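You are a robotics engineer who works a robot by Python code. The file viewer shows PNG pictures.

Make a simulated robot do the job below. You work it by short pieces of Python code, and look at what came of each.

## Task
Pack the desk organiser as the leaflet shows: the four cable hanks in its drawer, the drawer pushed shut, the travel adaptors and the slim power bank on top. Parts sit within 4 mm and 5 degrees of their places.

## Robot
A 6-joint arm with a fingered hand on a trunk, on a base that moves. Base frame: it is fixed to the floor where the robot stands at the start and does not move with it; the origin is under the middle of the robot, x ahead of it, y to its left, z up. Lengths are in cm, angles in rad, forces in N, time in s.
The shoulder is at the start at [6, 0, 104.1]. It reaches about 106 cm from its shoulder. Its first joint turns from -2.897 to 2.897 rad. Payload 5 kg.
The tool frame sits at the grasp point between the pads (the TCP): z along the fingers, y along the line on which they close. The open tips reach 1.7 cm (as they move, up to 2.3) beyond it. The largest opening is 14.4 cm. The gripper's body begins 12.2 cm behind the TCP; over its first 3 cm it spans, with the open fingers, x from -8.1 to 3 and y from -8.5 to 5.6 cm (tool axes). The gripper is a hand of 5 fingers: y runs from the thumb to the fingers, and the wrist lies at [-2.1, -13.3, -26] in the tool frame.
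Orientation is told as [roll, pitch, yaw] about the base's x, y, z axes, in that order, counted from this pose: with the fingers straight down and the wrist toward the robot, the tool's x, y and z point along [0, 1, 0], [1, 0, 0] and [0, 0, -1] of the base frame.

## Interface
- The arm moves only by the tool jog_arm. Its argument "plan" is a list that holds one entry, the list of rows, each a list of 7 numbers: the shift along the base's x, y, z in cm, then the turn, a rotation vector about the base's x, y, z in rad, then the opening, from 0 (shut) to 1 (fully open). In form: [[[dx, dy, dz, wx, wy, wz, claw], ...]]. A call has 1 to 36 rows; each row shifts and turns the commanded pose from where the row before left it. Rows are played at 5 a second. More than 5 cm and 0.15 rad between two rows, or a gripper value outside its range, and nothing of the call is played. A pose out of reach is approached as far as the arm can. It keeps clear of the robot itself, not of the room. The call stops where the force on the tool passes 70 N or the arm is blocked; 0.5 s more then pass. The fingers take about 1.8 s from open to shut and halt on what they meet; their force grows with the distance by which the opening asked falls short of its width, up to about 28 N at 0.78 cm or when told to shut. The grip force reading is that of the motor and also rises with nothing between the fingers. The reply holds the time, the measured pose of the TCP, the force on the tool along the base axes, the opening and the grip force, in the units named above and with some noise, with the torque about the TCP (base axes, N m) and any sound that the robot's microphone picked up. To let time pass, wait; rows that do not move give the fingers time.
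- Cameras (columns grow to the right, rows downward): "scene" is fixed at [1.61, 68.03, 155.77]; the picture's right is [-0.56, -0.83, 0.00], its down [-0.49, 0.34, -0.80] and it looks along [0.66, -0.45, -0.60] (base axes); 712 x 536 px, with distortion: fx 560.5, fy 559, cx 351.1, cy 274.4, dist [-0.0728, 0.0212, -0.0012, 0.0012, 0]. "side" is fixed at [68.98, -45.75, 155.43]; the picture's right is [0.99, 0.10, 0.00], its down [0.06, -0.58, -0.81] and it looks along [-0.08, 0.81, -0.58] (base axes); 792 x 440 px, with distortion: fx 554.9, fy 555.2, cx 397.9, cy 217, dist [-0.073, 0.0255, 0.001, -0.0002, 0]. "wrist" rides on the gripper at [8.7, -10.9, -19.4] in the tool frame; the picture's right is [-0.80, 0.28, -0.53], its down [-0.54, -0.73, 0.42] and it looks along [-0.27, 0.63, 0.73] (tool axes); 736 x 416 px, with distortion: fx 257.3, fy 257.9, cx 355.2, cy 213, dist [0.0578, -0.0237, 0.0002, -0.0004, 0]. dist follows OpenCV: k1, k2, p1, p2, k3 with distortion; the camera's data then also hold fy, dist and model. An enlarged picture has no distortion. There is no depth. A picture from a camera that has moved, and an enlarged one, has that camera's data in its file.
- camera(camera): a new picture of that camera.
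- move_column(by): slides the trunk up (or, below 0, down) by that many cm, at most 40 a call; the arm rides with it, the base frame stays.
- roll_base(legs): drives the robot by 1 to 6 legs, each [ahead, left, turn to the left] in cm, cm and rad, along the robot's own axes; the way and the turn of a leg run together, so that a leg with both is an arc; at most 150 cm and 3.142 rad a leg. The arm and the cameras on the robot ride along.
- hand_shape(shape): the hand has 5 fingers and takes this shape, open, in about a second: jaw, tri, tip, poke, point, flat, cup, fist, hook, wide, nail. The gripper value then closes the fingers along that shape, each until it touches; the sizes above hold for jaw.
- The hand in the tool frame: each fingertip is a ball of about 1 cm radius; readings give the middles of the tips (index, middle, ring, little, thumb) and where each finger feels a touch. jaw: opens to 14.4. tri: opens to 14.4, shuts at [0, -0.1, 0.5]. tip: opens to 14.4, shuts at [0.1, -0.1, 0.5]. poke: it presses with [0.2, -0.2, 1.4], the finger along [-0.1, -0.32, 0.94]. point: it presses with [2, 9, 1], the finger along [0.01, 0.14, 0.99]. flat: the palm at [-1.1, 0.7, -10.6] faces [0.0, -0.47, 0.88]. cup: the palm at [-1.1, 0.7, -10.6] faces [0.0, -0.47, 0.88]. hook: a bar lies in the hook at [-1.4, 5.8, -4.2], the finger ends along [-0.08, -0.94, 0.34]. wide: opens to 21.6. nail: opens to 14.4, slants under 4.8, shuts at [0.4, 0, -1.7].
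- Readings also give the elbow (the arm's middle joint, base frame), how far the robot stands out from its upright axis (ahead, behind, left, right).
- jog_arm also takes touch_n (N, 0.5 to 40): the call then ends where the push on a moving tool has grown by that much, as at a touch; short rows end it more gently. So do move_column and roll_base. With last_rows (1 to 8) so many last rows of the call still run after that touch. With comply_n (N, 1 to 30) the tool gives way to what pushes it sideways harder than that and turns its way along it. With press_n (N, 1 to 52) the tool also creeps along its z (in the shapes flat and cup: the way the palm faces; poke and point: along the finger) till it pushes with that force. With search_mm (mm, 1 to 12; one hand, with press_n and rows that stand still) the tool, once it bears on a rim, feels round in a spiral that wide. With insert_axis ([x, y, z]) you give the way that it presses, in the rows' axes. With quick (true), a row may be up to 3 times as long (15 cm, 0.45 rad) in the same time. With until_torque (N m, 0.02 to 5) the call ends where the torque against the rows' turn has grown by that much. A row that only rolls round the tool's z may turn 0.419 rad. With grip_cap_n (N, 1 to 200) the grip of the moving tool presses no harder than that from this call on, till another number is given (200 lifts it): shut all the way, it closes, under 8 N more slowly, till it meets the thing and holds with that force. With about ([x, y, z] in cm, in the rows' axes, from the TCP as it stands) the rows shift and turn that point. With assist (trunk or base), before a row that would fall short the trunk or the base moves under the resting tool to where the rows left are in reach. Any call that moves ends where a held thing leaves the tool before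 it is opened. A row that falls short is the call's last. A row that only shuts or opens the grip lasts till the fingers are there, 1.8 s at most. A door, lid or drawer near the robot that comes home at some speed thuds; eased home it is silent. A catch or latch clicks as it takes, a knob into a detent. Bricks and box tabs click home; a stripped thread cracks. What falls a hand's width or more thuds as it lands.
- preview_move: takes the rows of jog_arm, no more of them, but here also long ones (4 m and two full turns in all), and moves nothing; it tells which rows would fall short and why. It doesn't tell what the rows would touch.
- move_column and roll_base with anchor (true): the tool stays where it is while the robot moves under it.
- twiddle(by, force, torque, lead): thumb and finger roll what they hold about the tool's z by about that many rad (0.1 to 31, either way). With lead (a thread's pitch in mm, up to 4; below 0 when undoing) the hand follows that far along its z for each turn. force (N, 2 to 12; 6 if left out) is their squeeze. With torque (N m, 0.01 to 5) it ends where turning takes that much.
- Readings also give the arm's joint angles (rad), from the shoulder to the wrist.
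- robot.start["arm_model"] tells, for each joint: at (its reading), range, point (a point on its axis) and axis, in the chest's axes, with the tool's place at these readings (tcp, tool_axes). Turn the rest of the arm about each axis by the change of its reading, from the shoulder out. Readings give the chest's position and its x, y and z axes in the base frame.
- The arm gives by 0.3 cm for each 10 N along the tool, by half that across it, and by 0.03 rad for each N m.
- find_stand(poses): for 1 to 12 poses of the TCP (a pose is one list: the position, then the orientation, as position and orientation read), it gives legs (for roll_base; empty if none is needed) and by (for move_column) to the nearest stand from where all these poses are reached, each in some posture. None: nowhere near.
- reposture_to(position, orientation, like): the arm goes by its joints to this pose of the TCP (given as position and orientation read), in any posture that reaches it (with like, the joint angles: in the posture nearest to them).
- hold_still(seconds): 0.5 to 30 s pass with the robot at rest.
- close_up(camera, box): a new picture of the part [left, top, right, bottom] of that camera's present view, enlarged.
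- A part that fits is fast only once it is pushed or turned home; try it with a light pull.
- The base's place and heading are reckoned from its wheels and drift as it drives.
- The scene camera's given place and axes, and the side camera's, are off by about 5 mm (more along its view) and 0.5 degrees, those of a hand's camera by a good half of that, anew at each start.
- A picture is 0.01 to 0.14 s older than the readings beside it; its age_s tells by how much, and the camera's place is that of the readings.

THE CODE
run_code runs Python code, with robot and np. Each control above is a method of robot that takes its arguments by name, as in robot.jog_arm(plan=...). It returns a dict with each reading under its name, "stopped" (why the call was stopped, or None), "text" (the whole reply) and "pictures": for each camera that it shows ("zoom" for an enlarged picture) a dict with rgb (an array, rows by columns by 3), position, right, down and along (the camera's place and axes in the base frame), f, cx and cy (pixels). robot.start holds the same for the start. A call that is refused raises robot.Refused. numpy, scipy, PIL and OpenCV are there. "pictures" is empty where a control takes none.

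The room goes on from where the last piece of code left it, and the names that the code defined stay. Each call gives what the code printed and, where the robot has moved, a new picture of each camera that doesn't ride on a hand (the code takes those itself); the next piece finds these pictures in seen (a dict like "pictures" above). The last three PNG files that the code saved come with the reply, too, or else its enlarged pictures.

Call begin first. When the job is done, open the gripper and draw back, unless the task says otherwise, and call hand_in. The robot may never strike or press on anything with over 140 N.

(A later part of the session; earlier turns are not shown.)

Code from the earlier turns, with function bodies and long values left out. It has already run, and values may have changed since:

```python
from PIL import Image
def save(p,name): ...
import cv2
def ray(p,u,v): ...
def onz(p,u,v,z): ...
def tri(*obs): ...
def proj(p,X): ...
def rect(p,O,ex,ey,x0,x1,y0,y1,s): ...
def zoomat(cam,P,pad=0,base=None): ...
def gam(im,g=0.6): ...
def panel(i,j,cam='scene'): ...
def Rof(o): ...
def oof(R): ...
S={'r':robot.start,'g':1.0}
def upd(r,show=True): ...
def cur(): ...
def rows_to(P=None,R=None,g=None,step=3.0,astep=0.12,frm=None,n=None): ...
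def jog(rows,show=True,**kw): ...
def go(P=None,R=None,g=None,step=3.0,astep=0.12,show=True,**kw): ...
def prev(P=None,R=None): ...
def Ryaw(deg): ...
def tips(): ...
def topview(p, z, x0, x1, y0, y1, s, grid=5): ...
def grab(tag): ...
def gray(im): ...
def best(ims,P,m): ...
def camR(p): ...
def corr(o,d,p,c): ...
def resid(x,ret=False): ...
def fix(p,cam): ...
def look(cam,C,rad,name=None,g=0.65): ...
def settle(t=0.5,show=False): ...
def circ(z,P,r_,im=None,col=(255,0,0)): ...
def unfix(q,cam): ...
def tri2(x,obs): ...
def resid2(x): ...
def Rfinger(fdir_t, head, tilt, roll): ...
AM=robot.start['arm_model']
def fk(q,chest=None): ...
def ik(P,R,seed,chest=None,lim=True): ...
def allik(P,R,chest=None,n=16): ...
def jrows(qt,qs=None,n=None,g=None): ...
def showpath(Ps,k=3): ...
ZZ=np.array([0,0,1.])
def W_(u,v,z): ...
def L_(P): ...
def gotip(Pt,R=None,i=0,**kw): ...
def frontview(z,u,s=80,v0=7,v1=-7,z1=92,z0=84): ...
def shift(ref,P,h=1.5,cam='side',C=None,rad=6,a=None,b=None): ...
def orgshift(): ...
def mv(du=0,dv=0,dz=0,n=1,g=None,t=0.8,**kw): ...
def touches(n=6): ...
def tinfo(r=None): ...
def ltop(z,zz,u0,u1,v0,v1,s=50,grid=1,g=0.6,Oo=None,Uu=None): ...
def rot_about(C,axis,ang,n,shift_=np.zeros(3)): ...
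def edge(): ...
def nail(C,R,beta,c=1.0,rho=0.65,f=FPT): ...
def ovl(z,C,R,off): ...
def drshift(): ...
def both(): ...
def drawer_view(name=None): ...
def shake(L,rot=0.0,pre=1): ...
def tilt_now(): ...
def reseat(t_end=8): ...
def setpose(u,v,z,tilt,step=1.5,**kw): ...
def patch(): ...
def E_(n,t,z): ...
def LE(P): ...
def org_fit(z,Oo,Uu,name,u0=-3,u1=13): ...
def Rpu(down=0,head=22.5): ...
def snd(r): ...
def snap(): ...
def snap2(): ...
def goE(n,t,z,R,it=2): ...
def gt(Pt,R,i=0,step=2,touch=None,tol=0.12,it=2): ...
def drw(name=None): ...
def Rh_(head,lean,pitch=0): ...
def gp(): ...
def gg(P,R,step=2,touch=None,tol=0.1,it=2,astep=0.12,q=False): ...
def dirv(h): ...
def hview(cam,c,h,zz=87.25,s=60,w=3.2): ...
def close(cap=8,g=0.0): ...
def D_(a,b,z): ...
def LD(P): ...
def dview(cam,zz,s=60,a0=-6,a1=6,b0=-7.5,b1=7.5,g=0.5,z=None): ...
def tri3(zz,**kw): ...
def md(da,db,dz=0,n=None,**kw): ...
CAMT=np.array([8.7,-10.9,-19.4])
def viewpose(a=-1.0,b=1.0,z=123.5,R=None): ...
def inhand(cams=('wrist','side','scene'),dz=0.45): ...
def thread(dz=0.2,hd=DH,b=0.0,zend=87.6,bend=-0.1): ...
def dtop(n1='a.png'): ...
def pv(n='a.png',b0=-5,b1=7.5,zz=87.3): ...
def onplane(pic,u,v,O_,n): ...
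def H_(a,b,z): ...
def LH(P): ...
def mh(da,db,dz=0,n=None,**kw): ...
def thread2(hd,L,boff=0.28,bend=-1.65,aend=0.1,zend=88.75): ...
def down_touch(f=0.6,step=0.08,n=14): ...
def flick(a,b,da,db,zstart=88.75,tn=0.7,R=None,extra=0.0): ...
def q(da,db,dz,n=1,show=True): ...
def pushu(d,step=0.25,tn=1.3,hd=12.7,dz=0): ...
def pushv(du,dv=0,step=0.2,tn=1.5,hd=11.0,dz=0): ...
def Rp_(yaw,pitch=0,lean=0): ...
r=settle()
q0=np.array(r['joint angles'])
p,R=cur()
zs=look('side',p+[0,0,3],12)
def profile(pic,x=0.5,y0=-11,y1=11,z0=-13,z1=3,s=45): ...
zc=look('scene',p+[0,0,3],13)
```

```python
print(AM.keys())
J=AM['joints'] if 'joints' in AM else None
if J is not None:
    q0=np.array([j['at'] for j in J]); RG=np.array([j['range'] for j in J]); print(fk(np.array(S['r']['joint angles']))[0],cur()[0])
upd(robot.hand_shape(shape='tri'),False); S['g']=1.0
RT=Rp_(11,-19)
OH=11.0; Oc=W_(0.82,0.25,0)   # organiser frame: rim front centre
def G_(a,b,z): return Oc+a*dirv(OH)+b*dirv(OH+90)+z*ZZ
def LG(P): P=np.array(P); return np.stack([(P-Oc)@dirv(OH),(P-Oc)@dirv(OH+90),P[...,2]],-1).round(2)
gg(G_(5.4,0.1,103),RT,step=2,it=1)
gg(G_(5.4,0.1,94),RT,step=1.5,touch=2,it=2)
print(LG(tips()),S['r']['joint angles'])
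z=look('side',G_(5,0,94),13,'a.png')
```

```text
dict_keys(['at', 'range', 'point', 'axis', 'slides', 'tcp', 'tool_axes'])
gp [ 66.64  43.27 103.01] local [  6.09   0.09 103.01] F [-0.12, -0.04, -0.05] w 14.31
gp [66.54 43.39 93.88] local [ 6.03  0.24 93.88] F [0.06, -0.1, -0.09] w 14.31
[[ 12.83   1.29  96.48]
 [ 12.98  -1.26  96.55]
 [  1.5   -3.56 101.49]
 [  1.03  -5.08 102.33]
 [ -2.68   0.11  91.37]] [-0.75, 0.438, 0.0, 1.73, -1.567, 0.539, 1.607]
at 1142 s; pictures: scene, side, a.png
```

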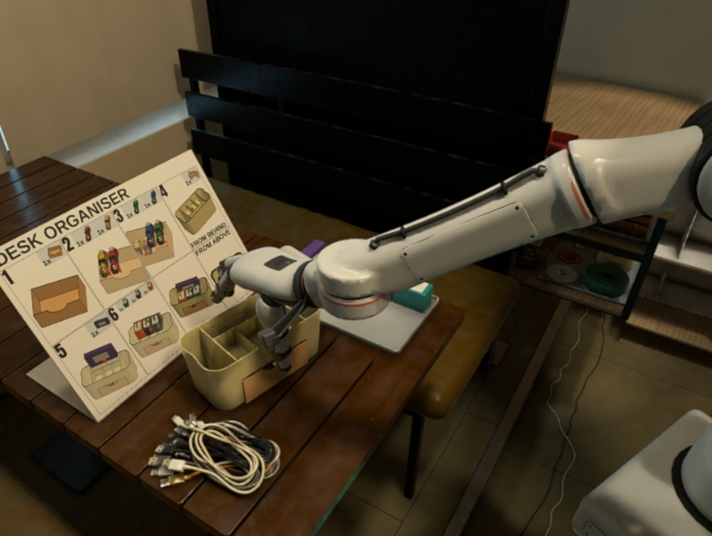

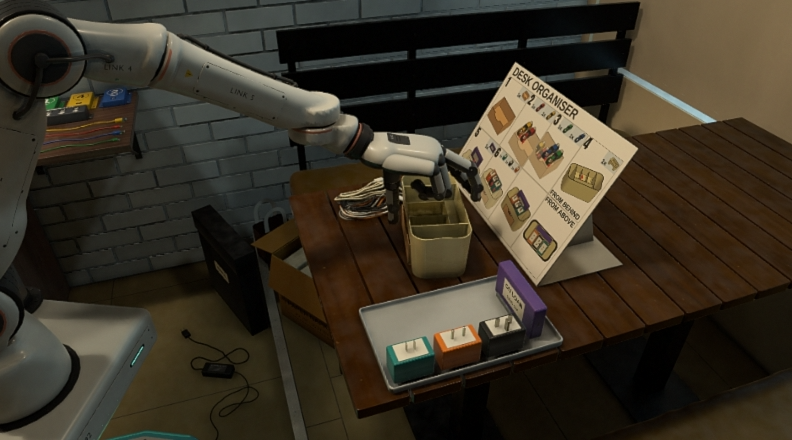

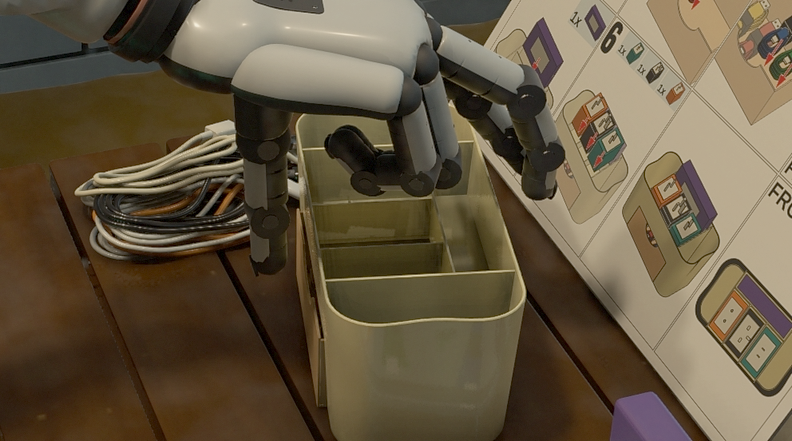

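```python
q0=np.array(AM['at'],float); RG=np.array(AM['range'],float); print(fk(np.array(S['r']['joint angles']))[0],cur()[0])
for uv,bb in [((420,187),-6.9),((365,182),-6.4),((447,173),-4.8)]:
    for db in (0,0.6):
        print(uv,LG(onplane(z,*uv,G_(0,bb+db,0),dirv(OH+90))))
zc=look('scene',G_(5,-3,96),9,'a.png')
zw=look('wrist',G_(6,-3,95),9,'b.png')
```

```text
[66.45765713 43.40772149 94.46045488] [66.4  43.34 94.36]
(420, 187) [  5.13  -6.9  101.04]
(420, 187) [  5.24  -6.3  100.63]
(365, 182) [  2.18  -6.4  101.19]
(365, 182) [  2.27  -5.8  100.79]
(447, 173) [  6.99  -4.8  100.46]
(447, 173) [  7.11  -4.2  100.05]
at 1142 s; pictures: a.png, b.png
```

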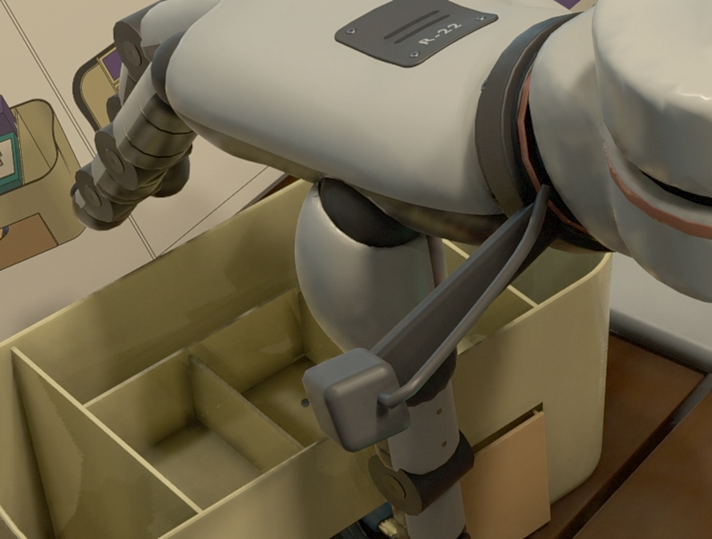

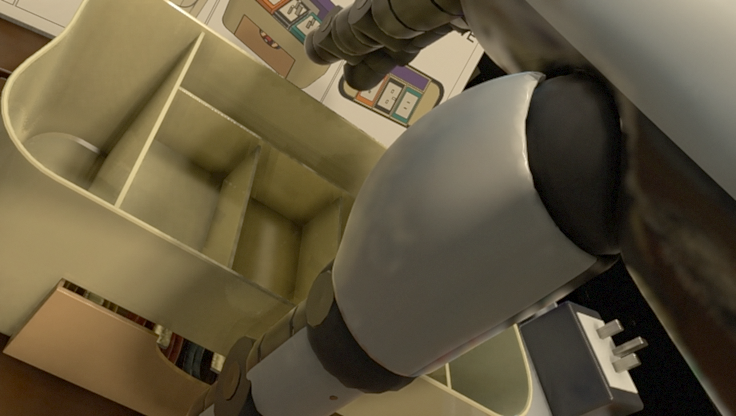

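```python
st=gg(G_(5.4,0.1,90.4),RT,step=0.8,touch=1.5,it=2)
print(LG(tips()))
def setg(g,n=1,cap=None,t=0.5):
    kw={'grip_cap_n':cap} if cap else {}
    g0=S['g']; r=jog([[0,0,0,0,0,0,float(g0+(g-g0)*(k+1)/n)] for k in range(n)],show=False,**kw); s_=snd(r); r=settle(t)
    print('g',round(g,3),'w',r['width'],'gf',r['grip_force'],'F',r['mean force'],'tips',LG(tips()[[0,1,4]]).tolist(),'touch',r.get('touch'),s_,snd(r))
setg(0.875,3,cap=5)
def oview(n='b.png'):
    zs=look('side',W_(5,0,93),14)
    Image.fromarray(np.vstack([ltop(zs,95.2,-1,13,-13,13,45,1,0.6,Oc,dirv(OH))])).save(n)
z=look('side',G_(5,0,92),11,'a.png'); z=look('side',W_(0.5,-6,88),4.5,'b.png'); z=look('wrist',G_(0,2,89),6,'c.png')
```

```text
STOP stopped in row 5: the force on the tool changed by as much as was asked; the commanded pose now lies on the row's line, as far along as the tool got
gp [66.98 43.63 90.85] local [ 6.51  0.38 90.85] F [0.08, 0.14, 0.0] w 14.24
[[13.53  1.45 93.51]
 [13.49 -1.11 93.45]
 [ 2.04 -3.43 98.47]
 [ 1.58 -4.95 99.31]
 [-2.22  0.28 88.4 ]]
g 0.875 w 12.62 gf 0.2 F [0.23, -0.19, 0.18] tips [[12.71, 1.46, 93.16], [12.75, -1.04, 93.19], [-1.43, 0.18, 88.55]] touch None None None
at 1147 s; pictures: scene, side, a.png, b.png, c.png
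```

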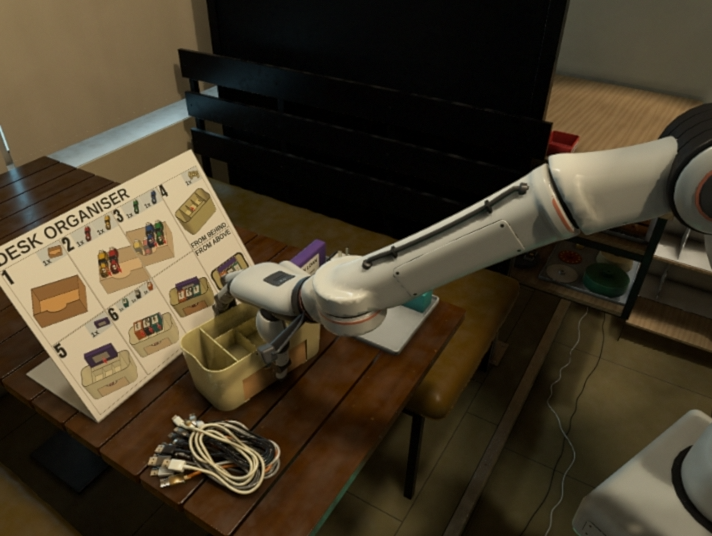

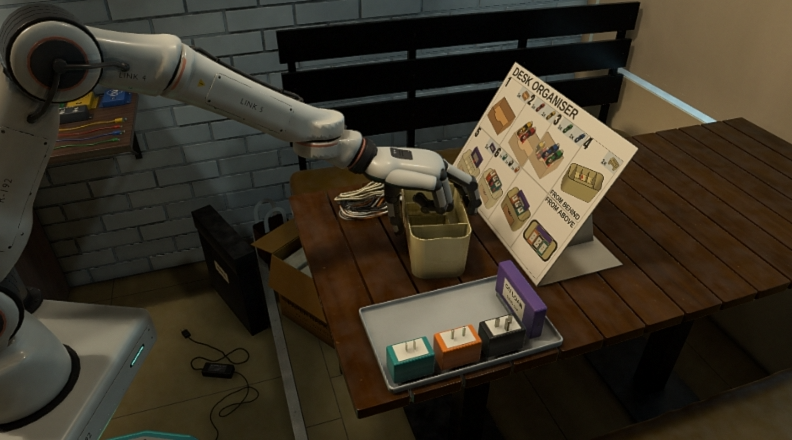

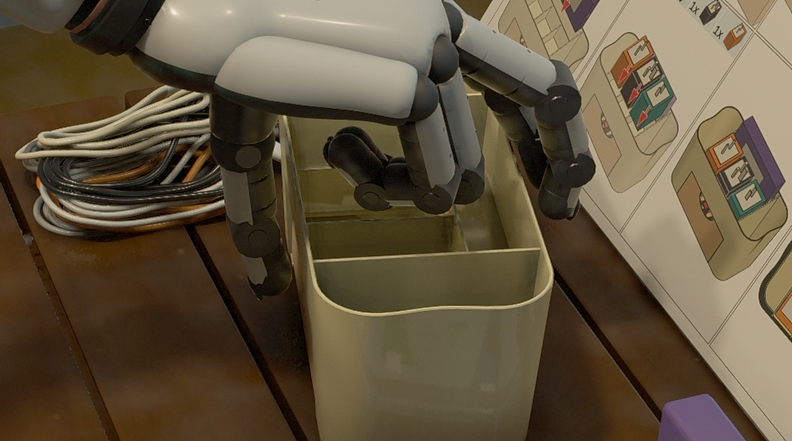

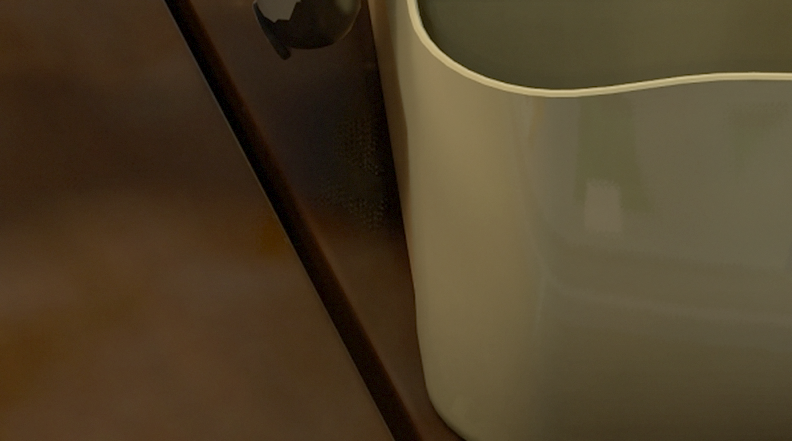

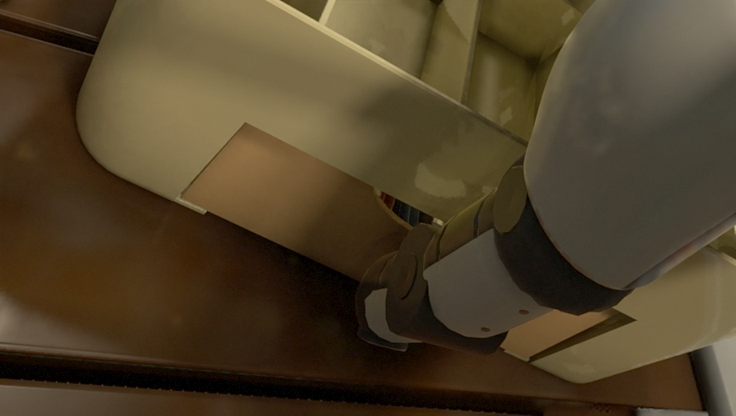

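```python
setg(1.0,2)
gg(G_(5.4,0.1,104),RT,step=2,it=1)
gg(G_(-6,-4,104),Rp_(11,-10),step=3,it=1)
z=look('scene',G_(0.5,0,88),8,'a.png',g=0.55); z=look('wrist',G_(0.5,0,88),8,'b.png',g=0.55); z=look('side',G_(0.5,-3,88),6,'c.png',g=0.55)
```

```text
g 1.0 w 14.23 gf 0.0 F [0.05, -0.04, 0.1] tips [[13.46, 1.39, 93.61], [13.42, -1.11, 93.46], [-2.25, 0.18, 88.41]] touch None None None
gp [ 66.92  43.37 104.15] local [  6.4    0.13 104.15] F [0.02, -0.14, 0.12] w 14.23
gp [ 56.23  37.47 103.93] local [ -5.3   -3.36 103.93] F [0.36, 0.18, -0.04] w 14.23
at 1153 s; pictures: scene, side, a.png, b.png, c.png
```

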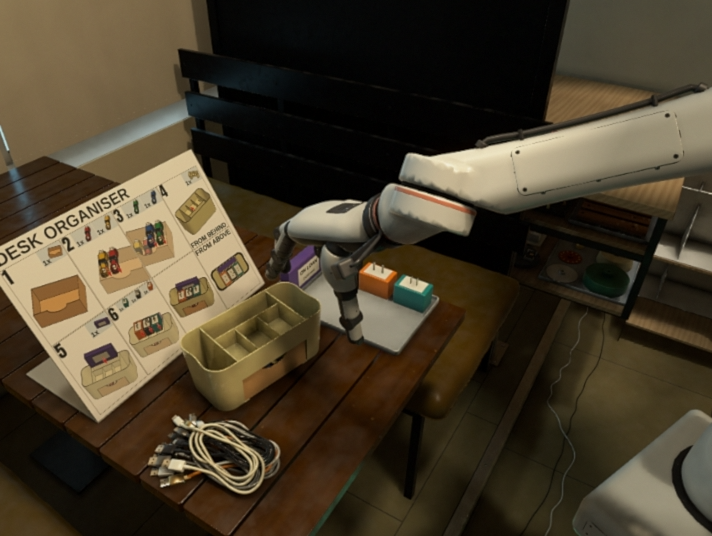

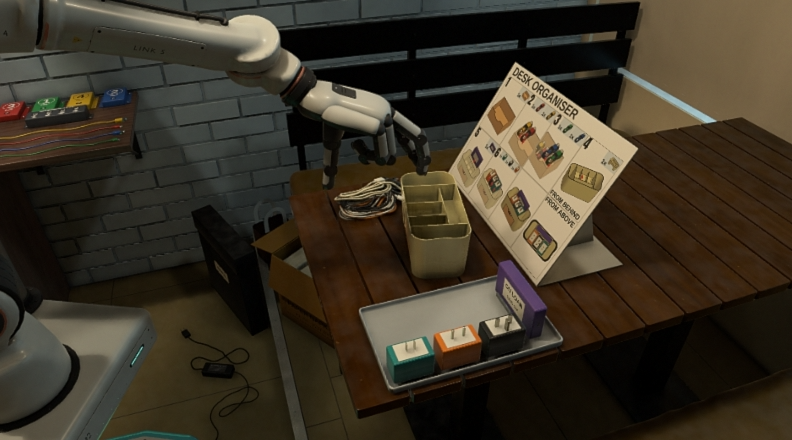

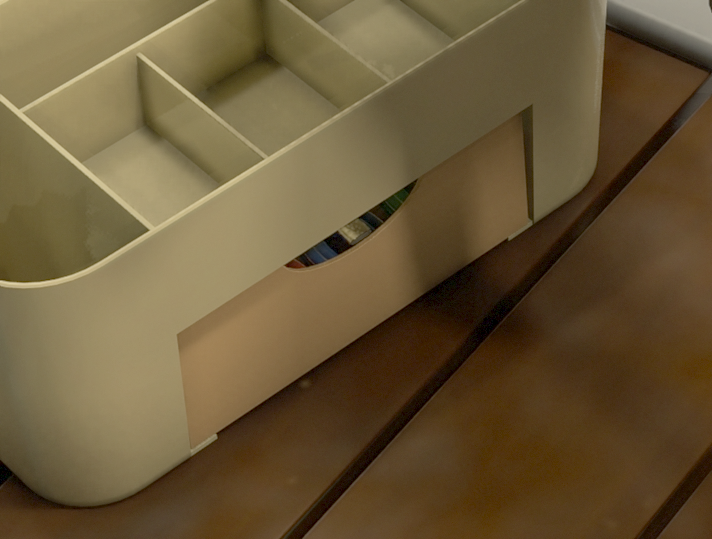

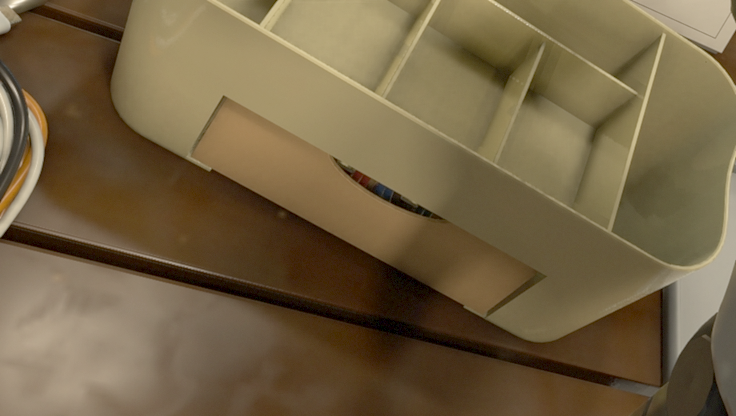

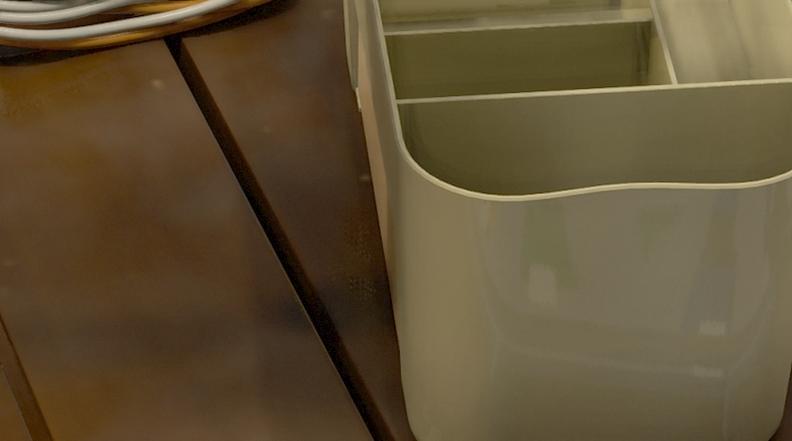

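```python
zc=look('scene',G_(0.7,-0.3,89.5),3.2,'a.png',g=0.4)
zc2=look('scene',G_(0.5,0,87.5),7.5)
Image.fromarray(np.vstack([ltop(zc,87.35,0,5,-6,3,110,1,0.35,Oc,dirv(OH))])).save('b.png')
Image.fromarray(np.vstack([ltop(zc2,85.2,-1.5,2.5,-7.5,7.5,80,1,0.5,Oc,dirv(OH)),ltop(zc2,89.05,-1.5,2.5,-7.5,7.5,80,1,0.5,Oc,dirv(OH))])).save('c.png')
```

```text
at 1153 s; pictures: a.png, b.png, c.png
```

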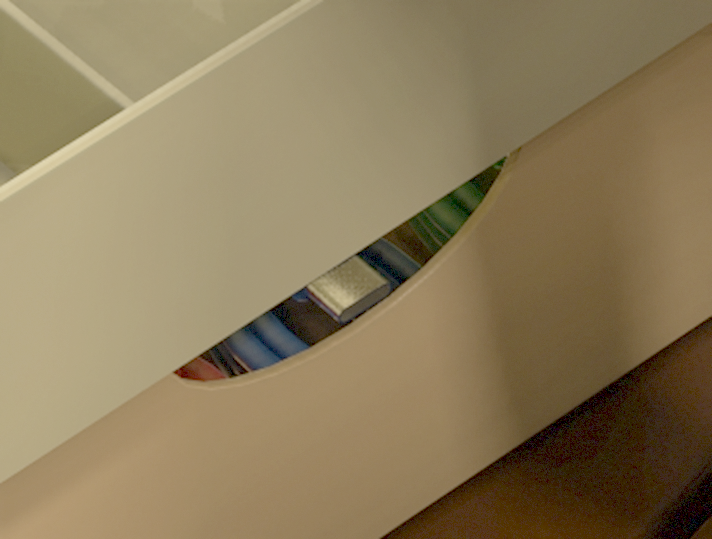

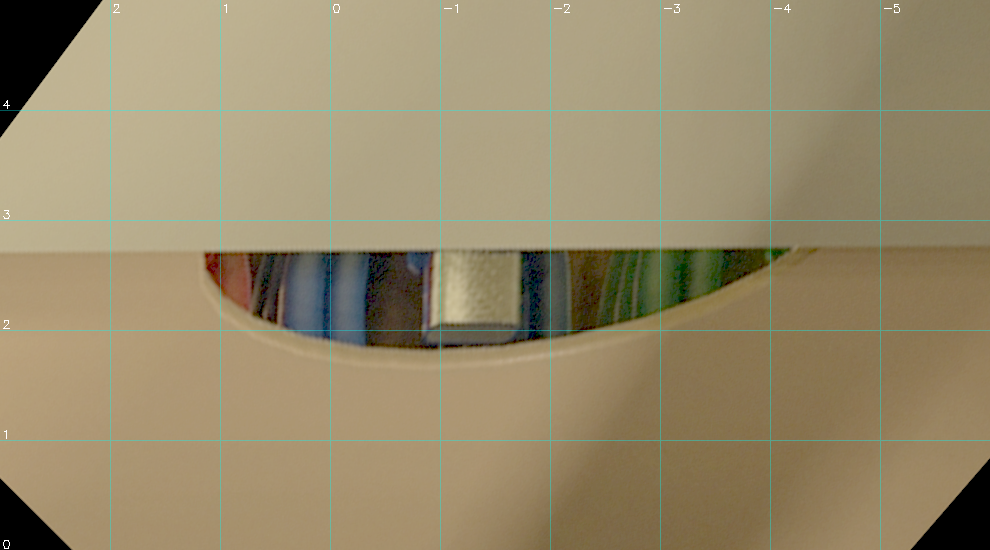

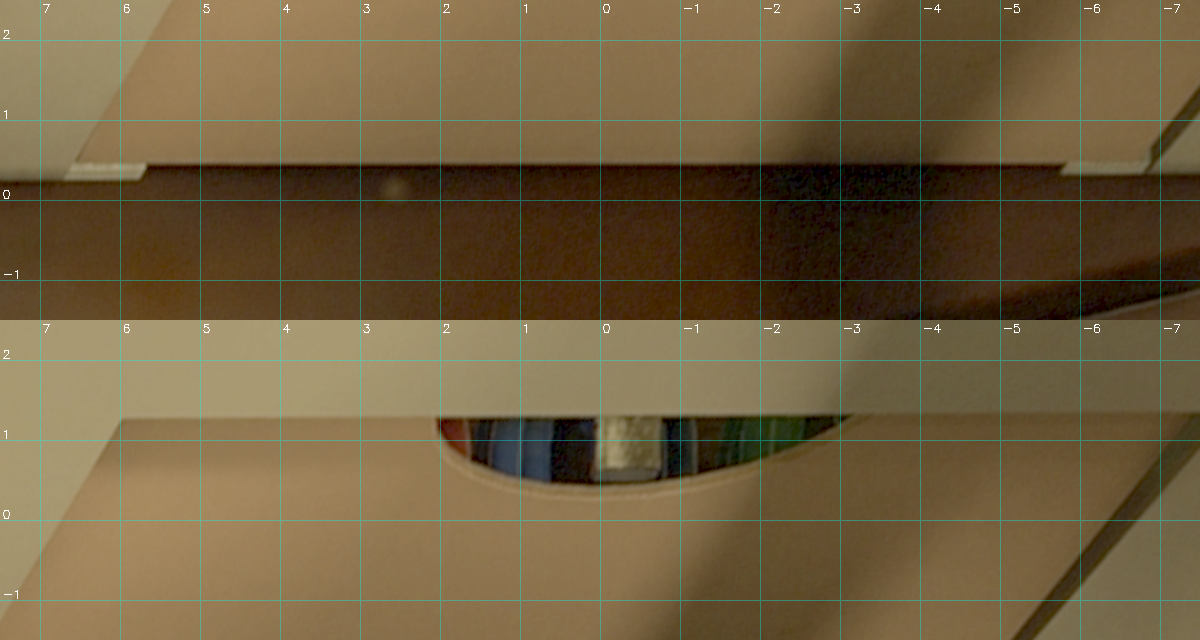

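```python
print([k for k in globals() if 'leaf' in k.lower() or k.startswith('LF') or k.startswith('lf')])
zs=fix(robot.close_up(camera='side',box=[500,200,590,280])['pictures']['zoom'],'side'); Image.fromarray(gam(zs['rgb'],0.8)).save('a.png')
zc=fix(robot.close_up(camera='scene',box=[200,243,262,298])['pictures']['zoom'],'scene'); Image.fromarray(gam(zc['rgb'],0.8)).save('b.png')
S0=fix(robot.camera(camera='side')['pictures']['side'],'side'); C0=fix(robot.camera(camera='scene')['pictures']['scene'],'scene')
print(tri((S0,516,63),(C0,-30,250)) if False else '')
print(tri((S0,638,149),(C0,192,149)),tri((S0,537,286),(C0,268,290)))
```

```text
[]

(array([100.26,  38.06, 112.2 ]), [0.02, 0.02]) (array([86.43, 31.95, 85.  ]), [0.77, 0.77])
at 1153 s; pictures: a.png, b.png
```

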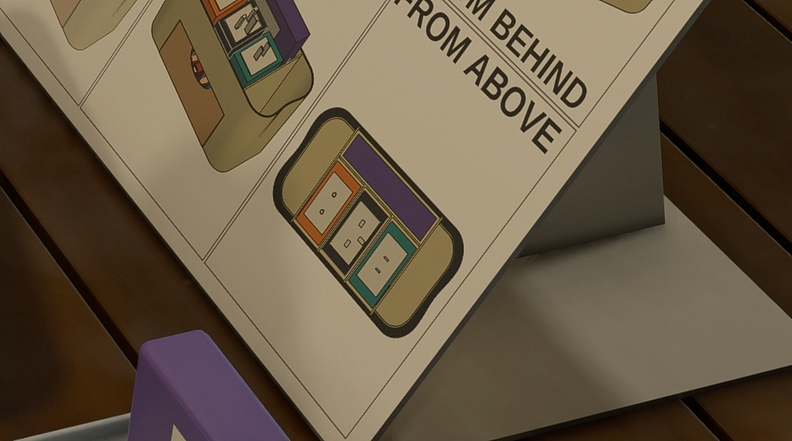

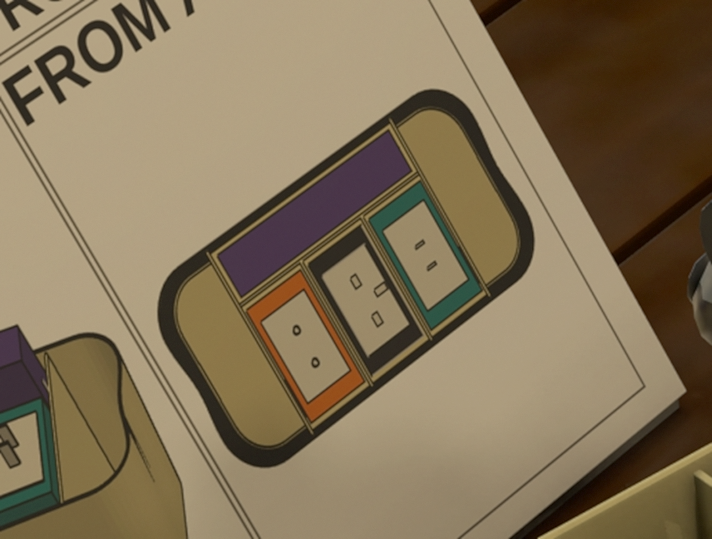

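```python
A,_=tri((zs,345,437),(zc,645,386)); B,e=tri((zs,380,243),(zc,379,290)); print(A,B,_,e)
TR=np.array([100.26,38.06,112.2]); ex=np.array([86.8-69.3,31.7-70,0]); ex/=np.linalg.norm(ex)
ey=A-TR; ey-=ex*(ey@ex); ey/=np.linalg.norm(ey); print(ex,ey)
im=rect(zc,A,ex,ey,-13,0.3,-9.5,-1.5,110); Image.fromarray(gam(im,0.75)).save('a.png')
im=rect(zs,A,ex,ey,-13,0.3,-9.5,-1.5,110); Image.fromarray(gam(im,0.75)).save('b.png')
```

```text
[86.65 32.84 86.52] [87.6  38.05 90.71] [0.01, 0.01] [0.19, 0.19]
[ 0.41559138 -0.90955143  0.        ] [-0.44833589 -0.20485321 -0.87007476]
at 1153 s; pictures: a.png, b.png
```

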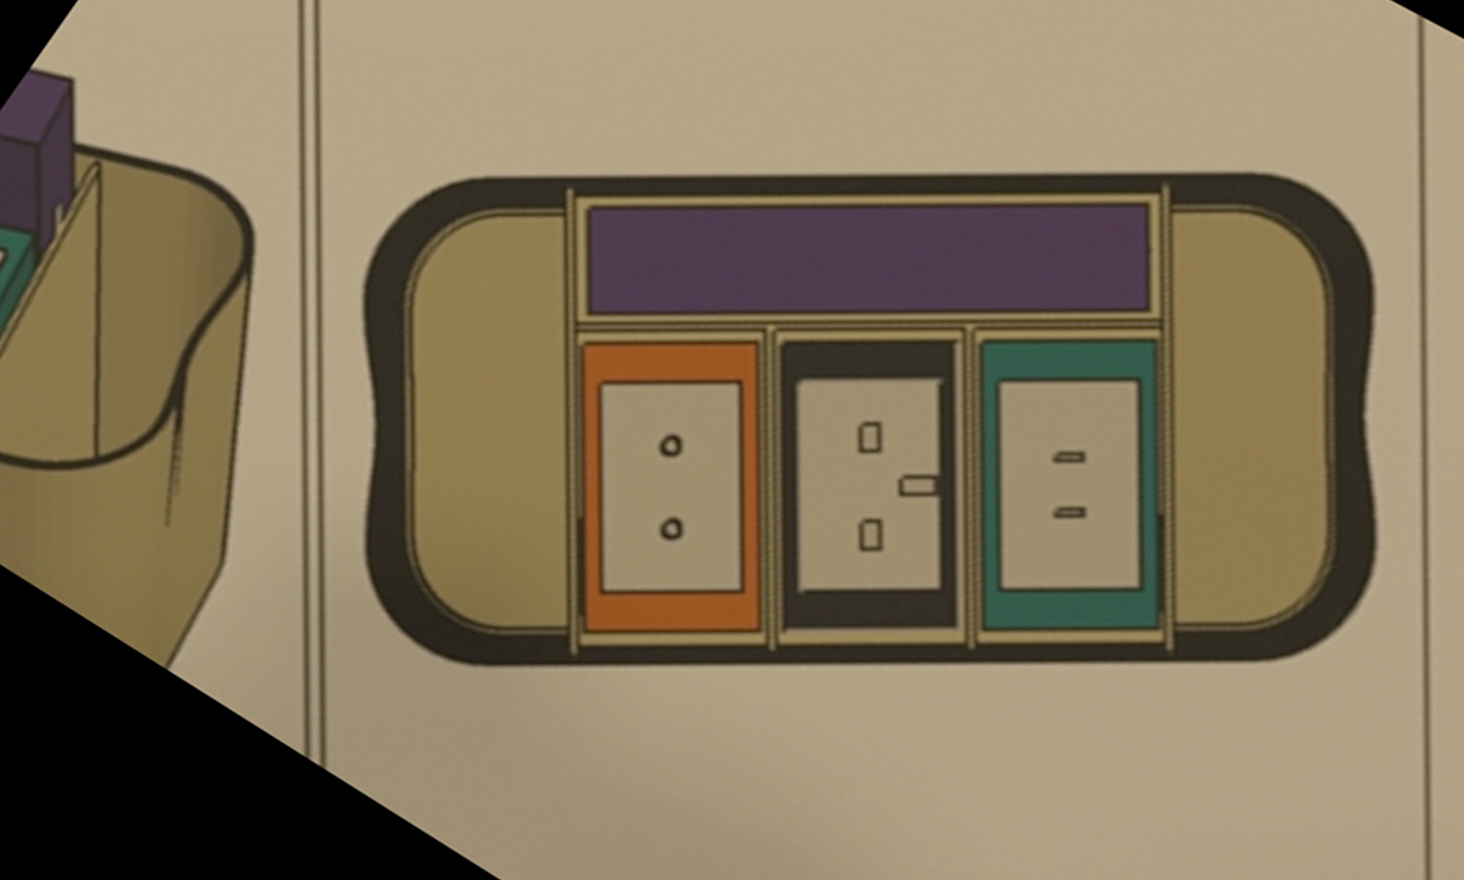

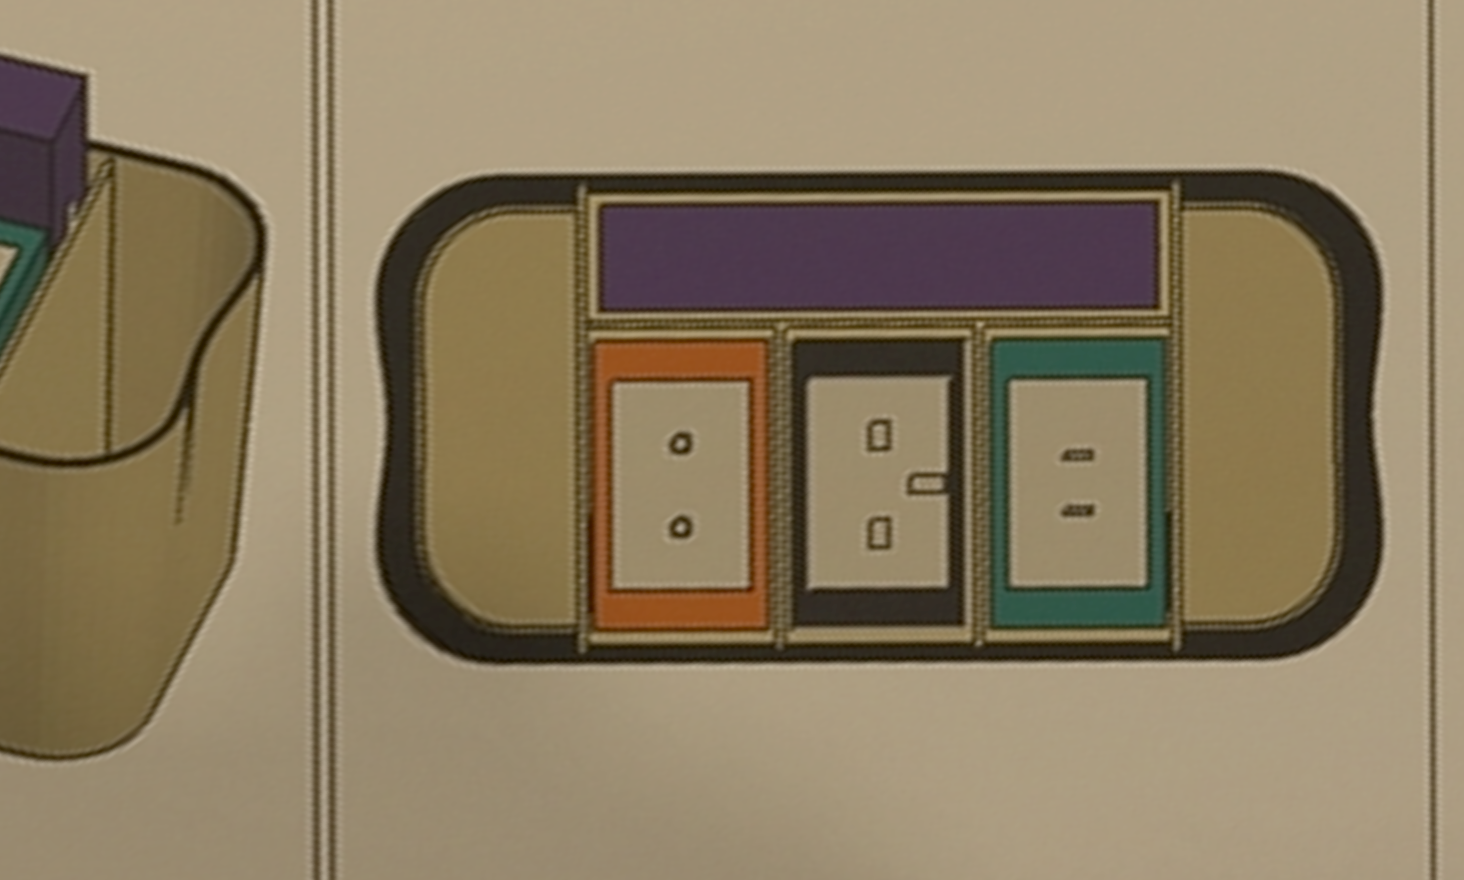

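```python
go(g=0.36,show=False)
RV=Rp_(11,15)
go(G_(6,0.5,127)-RV@CAMT,RV,step=3,show=False); r=settle(); print(LG(tips()),r['joint angles'])
zw=look('wrist',G_(5.6,0,94),9.5)
print(LG(zw['position']))
Image.fromarray(np.hstack([ltop(zw,zz_,-1,12,-8,8,55,1,0.6,Oc,dirv(OH)) for zz_ in (95.2,90.7)])).save('a.png')
Bc=np.array([82.4,24.8,0]); BH=24.0
Image.fromarray(np.vstack([ltop(look(c,Bc+[0,0,90.5],8),92.3,-2.5,2.5,-7.5,7.5,70,1,0.55,Bc,dirv(BH)) for c in ('side','scene')])).save('b.png')
z=look('side',Bc+[0,0,89],8,'c.png',g=0.55)
```

```text
[[ 14.56  -7.27 103.86]
 [ 14.65  -9.66 103.9 ]
 [ 12.4  -11.98 113.26]
 [ 12.39 -13.65 114.09]
 [  7.57  -8.41 106.07]] [-0.483, 0.976, 0.0, 0.358, -0.637, 1.728, -0.241]
[  5.79   0.65 127.11]
at 1158 s; pictures: scene, side, a.png, b.png, c.png
```

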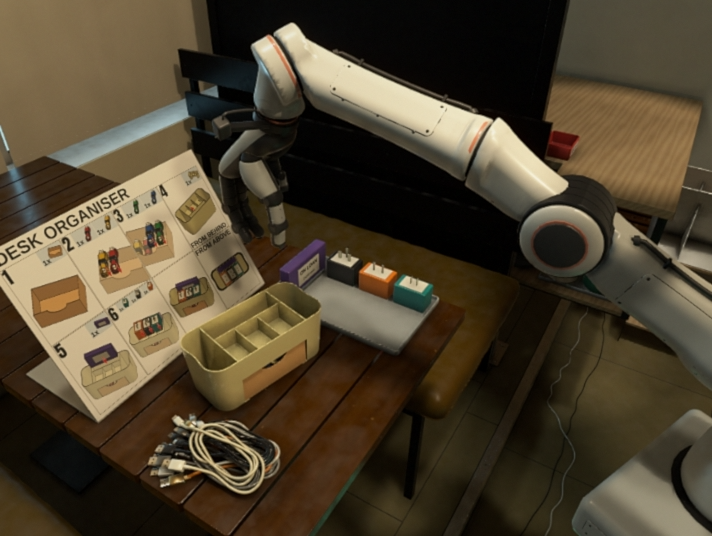

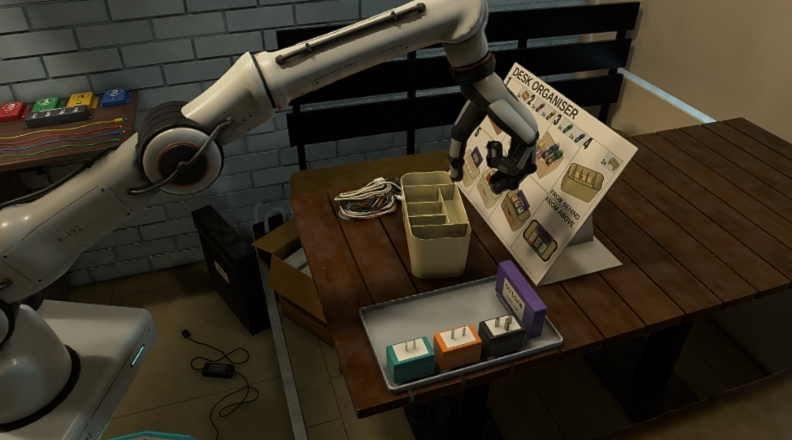

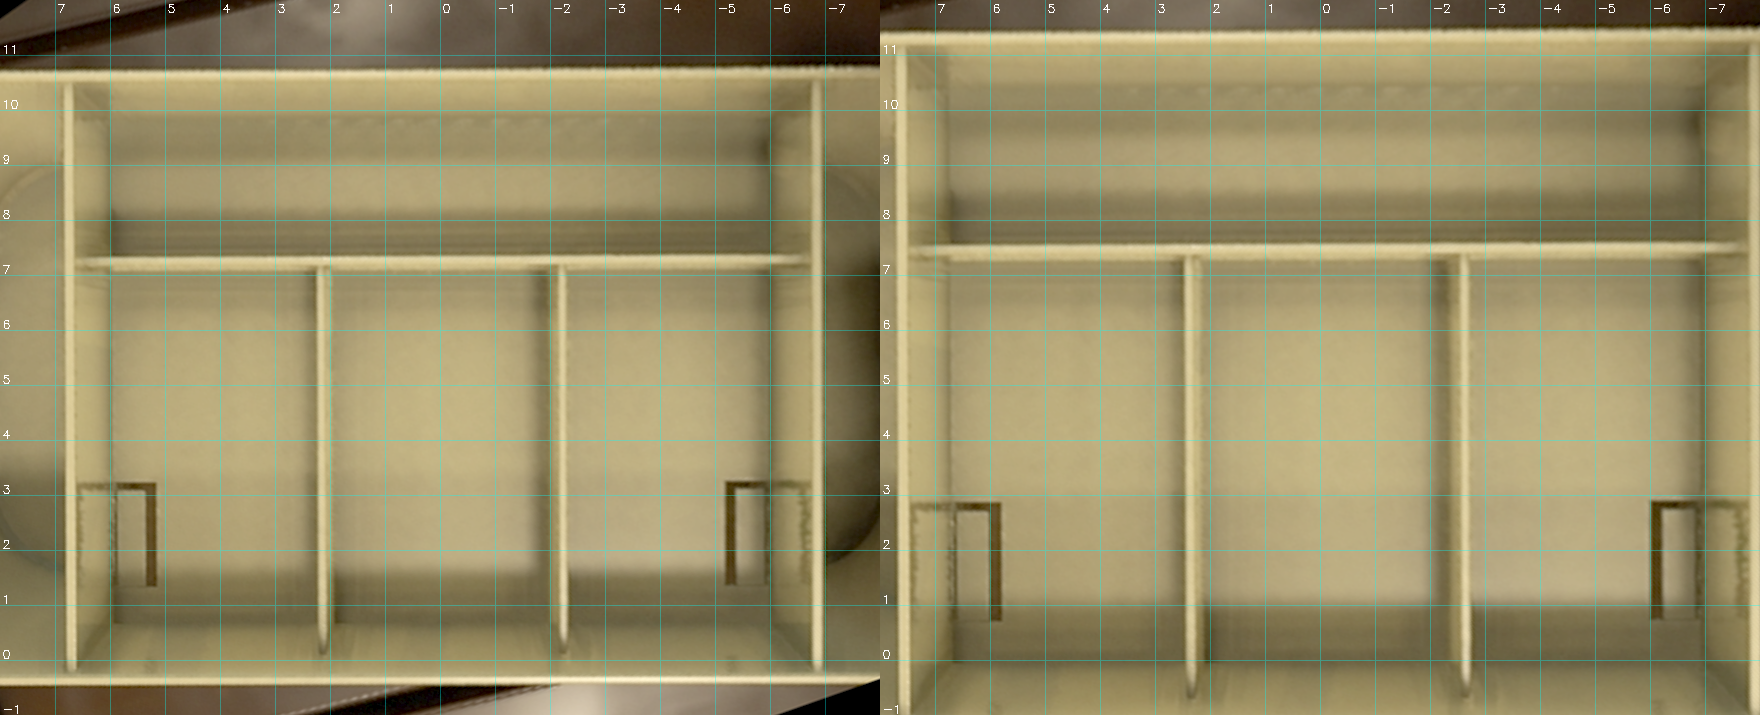

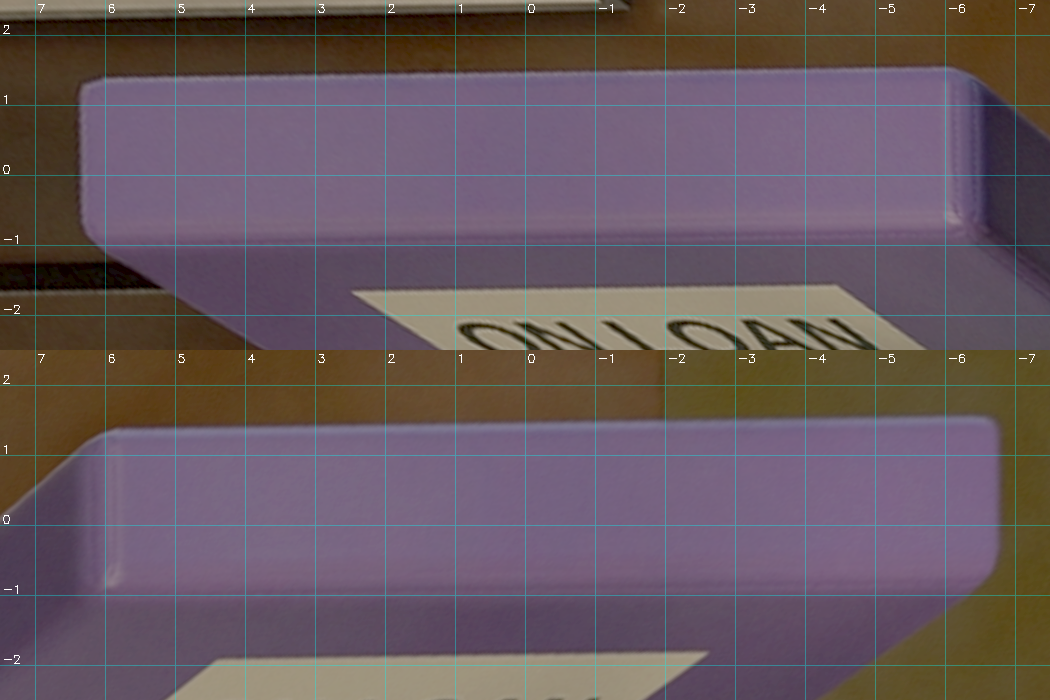

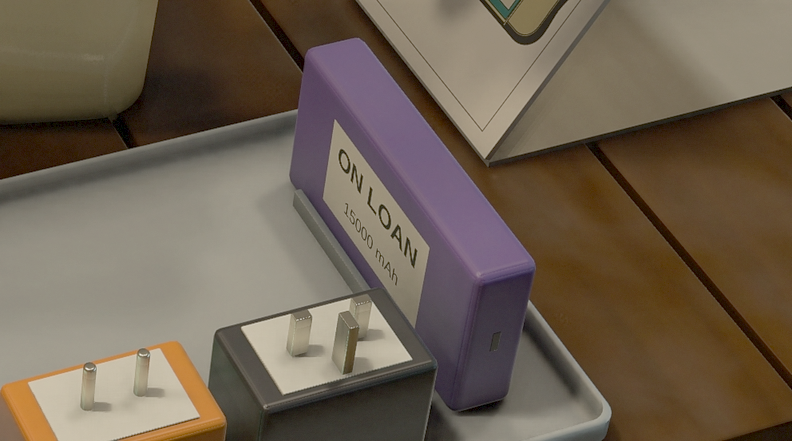

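```python
OH=11.2
Bc=Bc+0.27*dirv(24)-0.1*dirv(114); BH=24.7
def B_(a,b,z): return Bc+a*dirv(BH)+b*dirv(BH+90)+z*ZZ
def LB(P): P=np.array(P); return np.stack([(P-Bc)@dirv(BH),(P-Bc)@dirv(BH+90),P[...,2]],-1).round(2)
RB=Rp_(BH,0)
go(g=0.3,show=False)
gg(B_(-1,0,103),RB,step=2.5,it=1)
gg(B_(0,0,95),RB,step=2,it=2)
print(LB(tips()),S['r']['fingertips'],S['r']['joint angles'])
st=gg(B_(0,0,91.3),RB,step=0.8,touch=1.5,it=2)
print(LB(tips()))
z=look('side',B_(0,0,92),8,'a.png',g=0.55); z=look('scene',B_(0,0,92),8,'b.png',g=0.55); z=look('wrist',B_(0,0,91),8,'c.png',g=0.55)
```

```text
gp [ 81.46  24.71 103.17] local [ 16.62 -21.2  103.17] F [-0.06, 0.35, -0.24] w 4.43
gp [82.63 24.71 95.02] local [ 17.77 -21.45  95.02] F [0.21, 0.19, 0.18] w 4.43
[[  3.01   1.1   95.01]
 [  3.13  -1.33  95.05]
 [ -0.97  -3.62 103.46]
 [ -1.17  -5.32 104.37]
 [ -3.34  -0.05  95.12]] [[1.19, 3.1, 0.5], [-1.25, 3.2, 0.46], [-3.51, -0.94, -7.94], [-5.2, -1.15, -8.85], [0.08, -3.26, 0.41]] [-0.253, 0.74, 0.0, 1.068, -0.04, 0.82, -0.496]
gp [82.76 24.92 91.37] local [ 17.94 -21.27  91.37] F [-0.14, 0.33, -0.12] w 4.43
[[  3.23   1.21  91.38]
 [  3.33  -1.22  91.41]
 [ -0.84  -3.51  99.79]
 [ -1.05  -5.21 100.7 ]
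 [ -3.13   0.12  91.45]]
at 1168 s; pictures: scene, side, a.png, b.png, c.png
```

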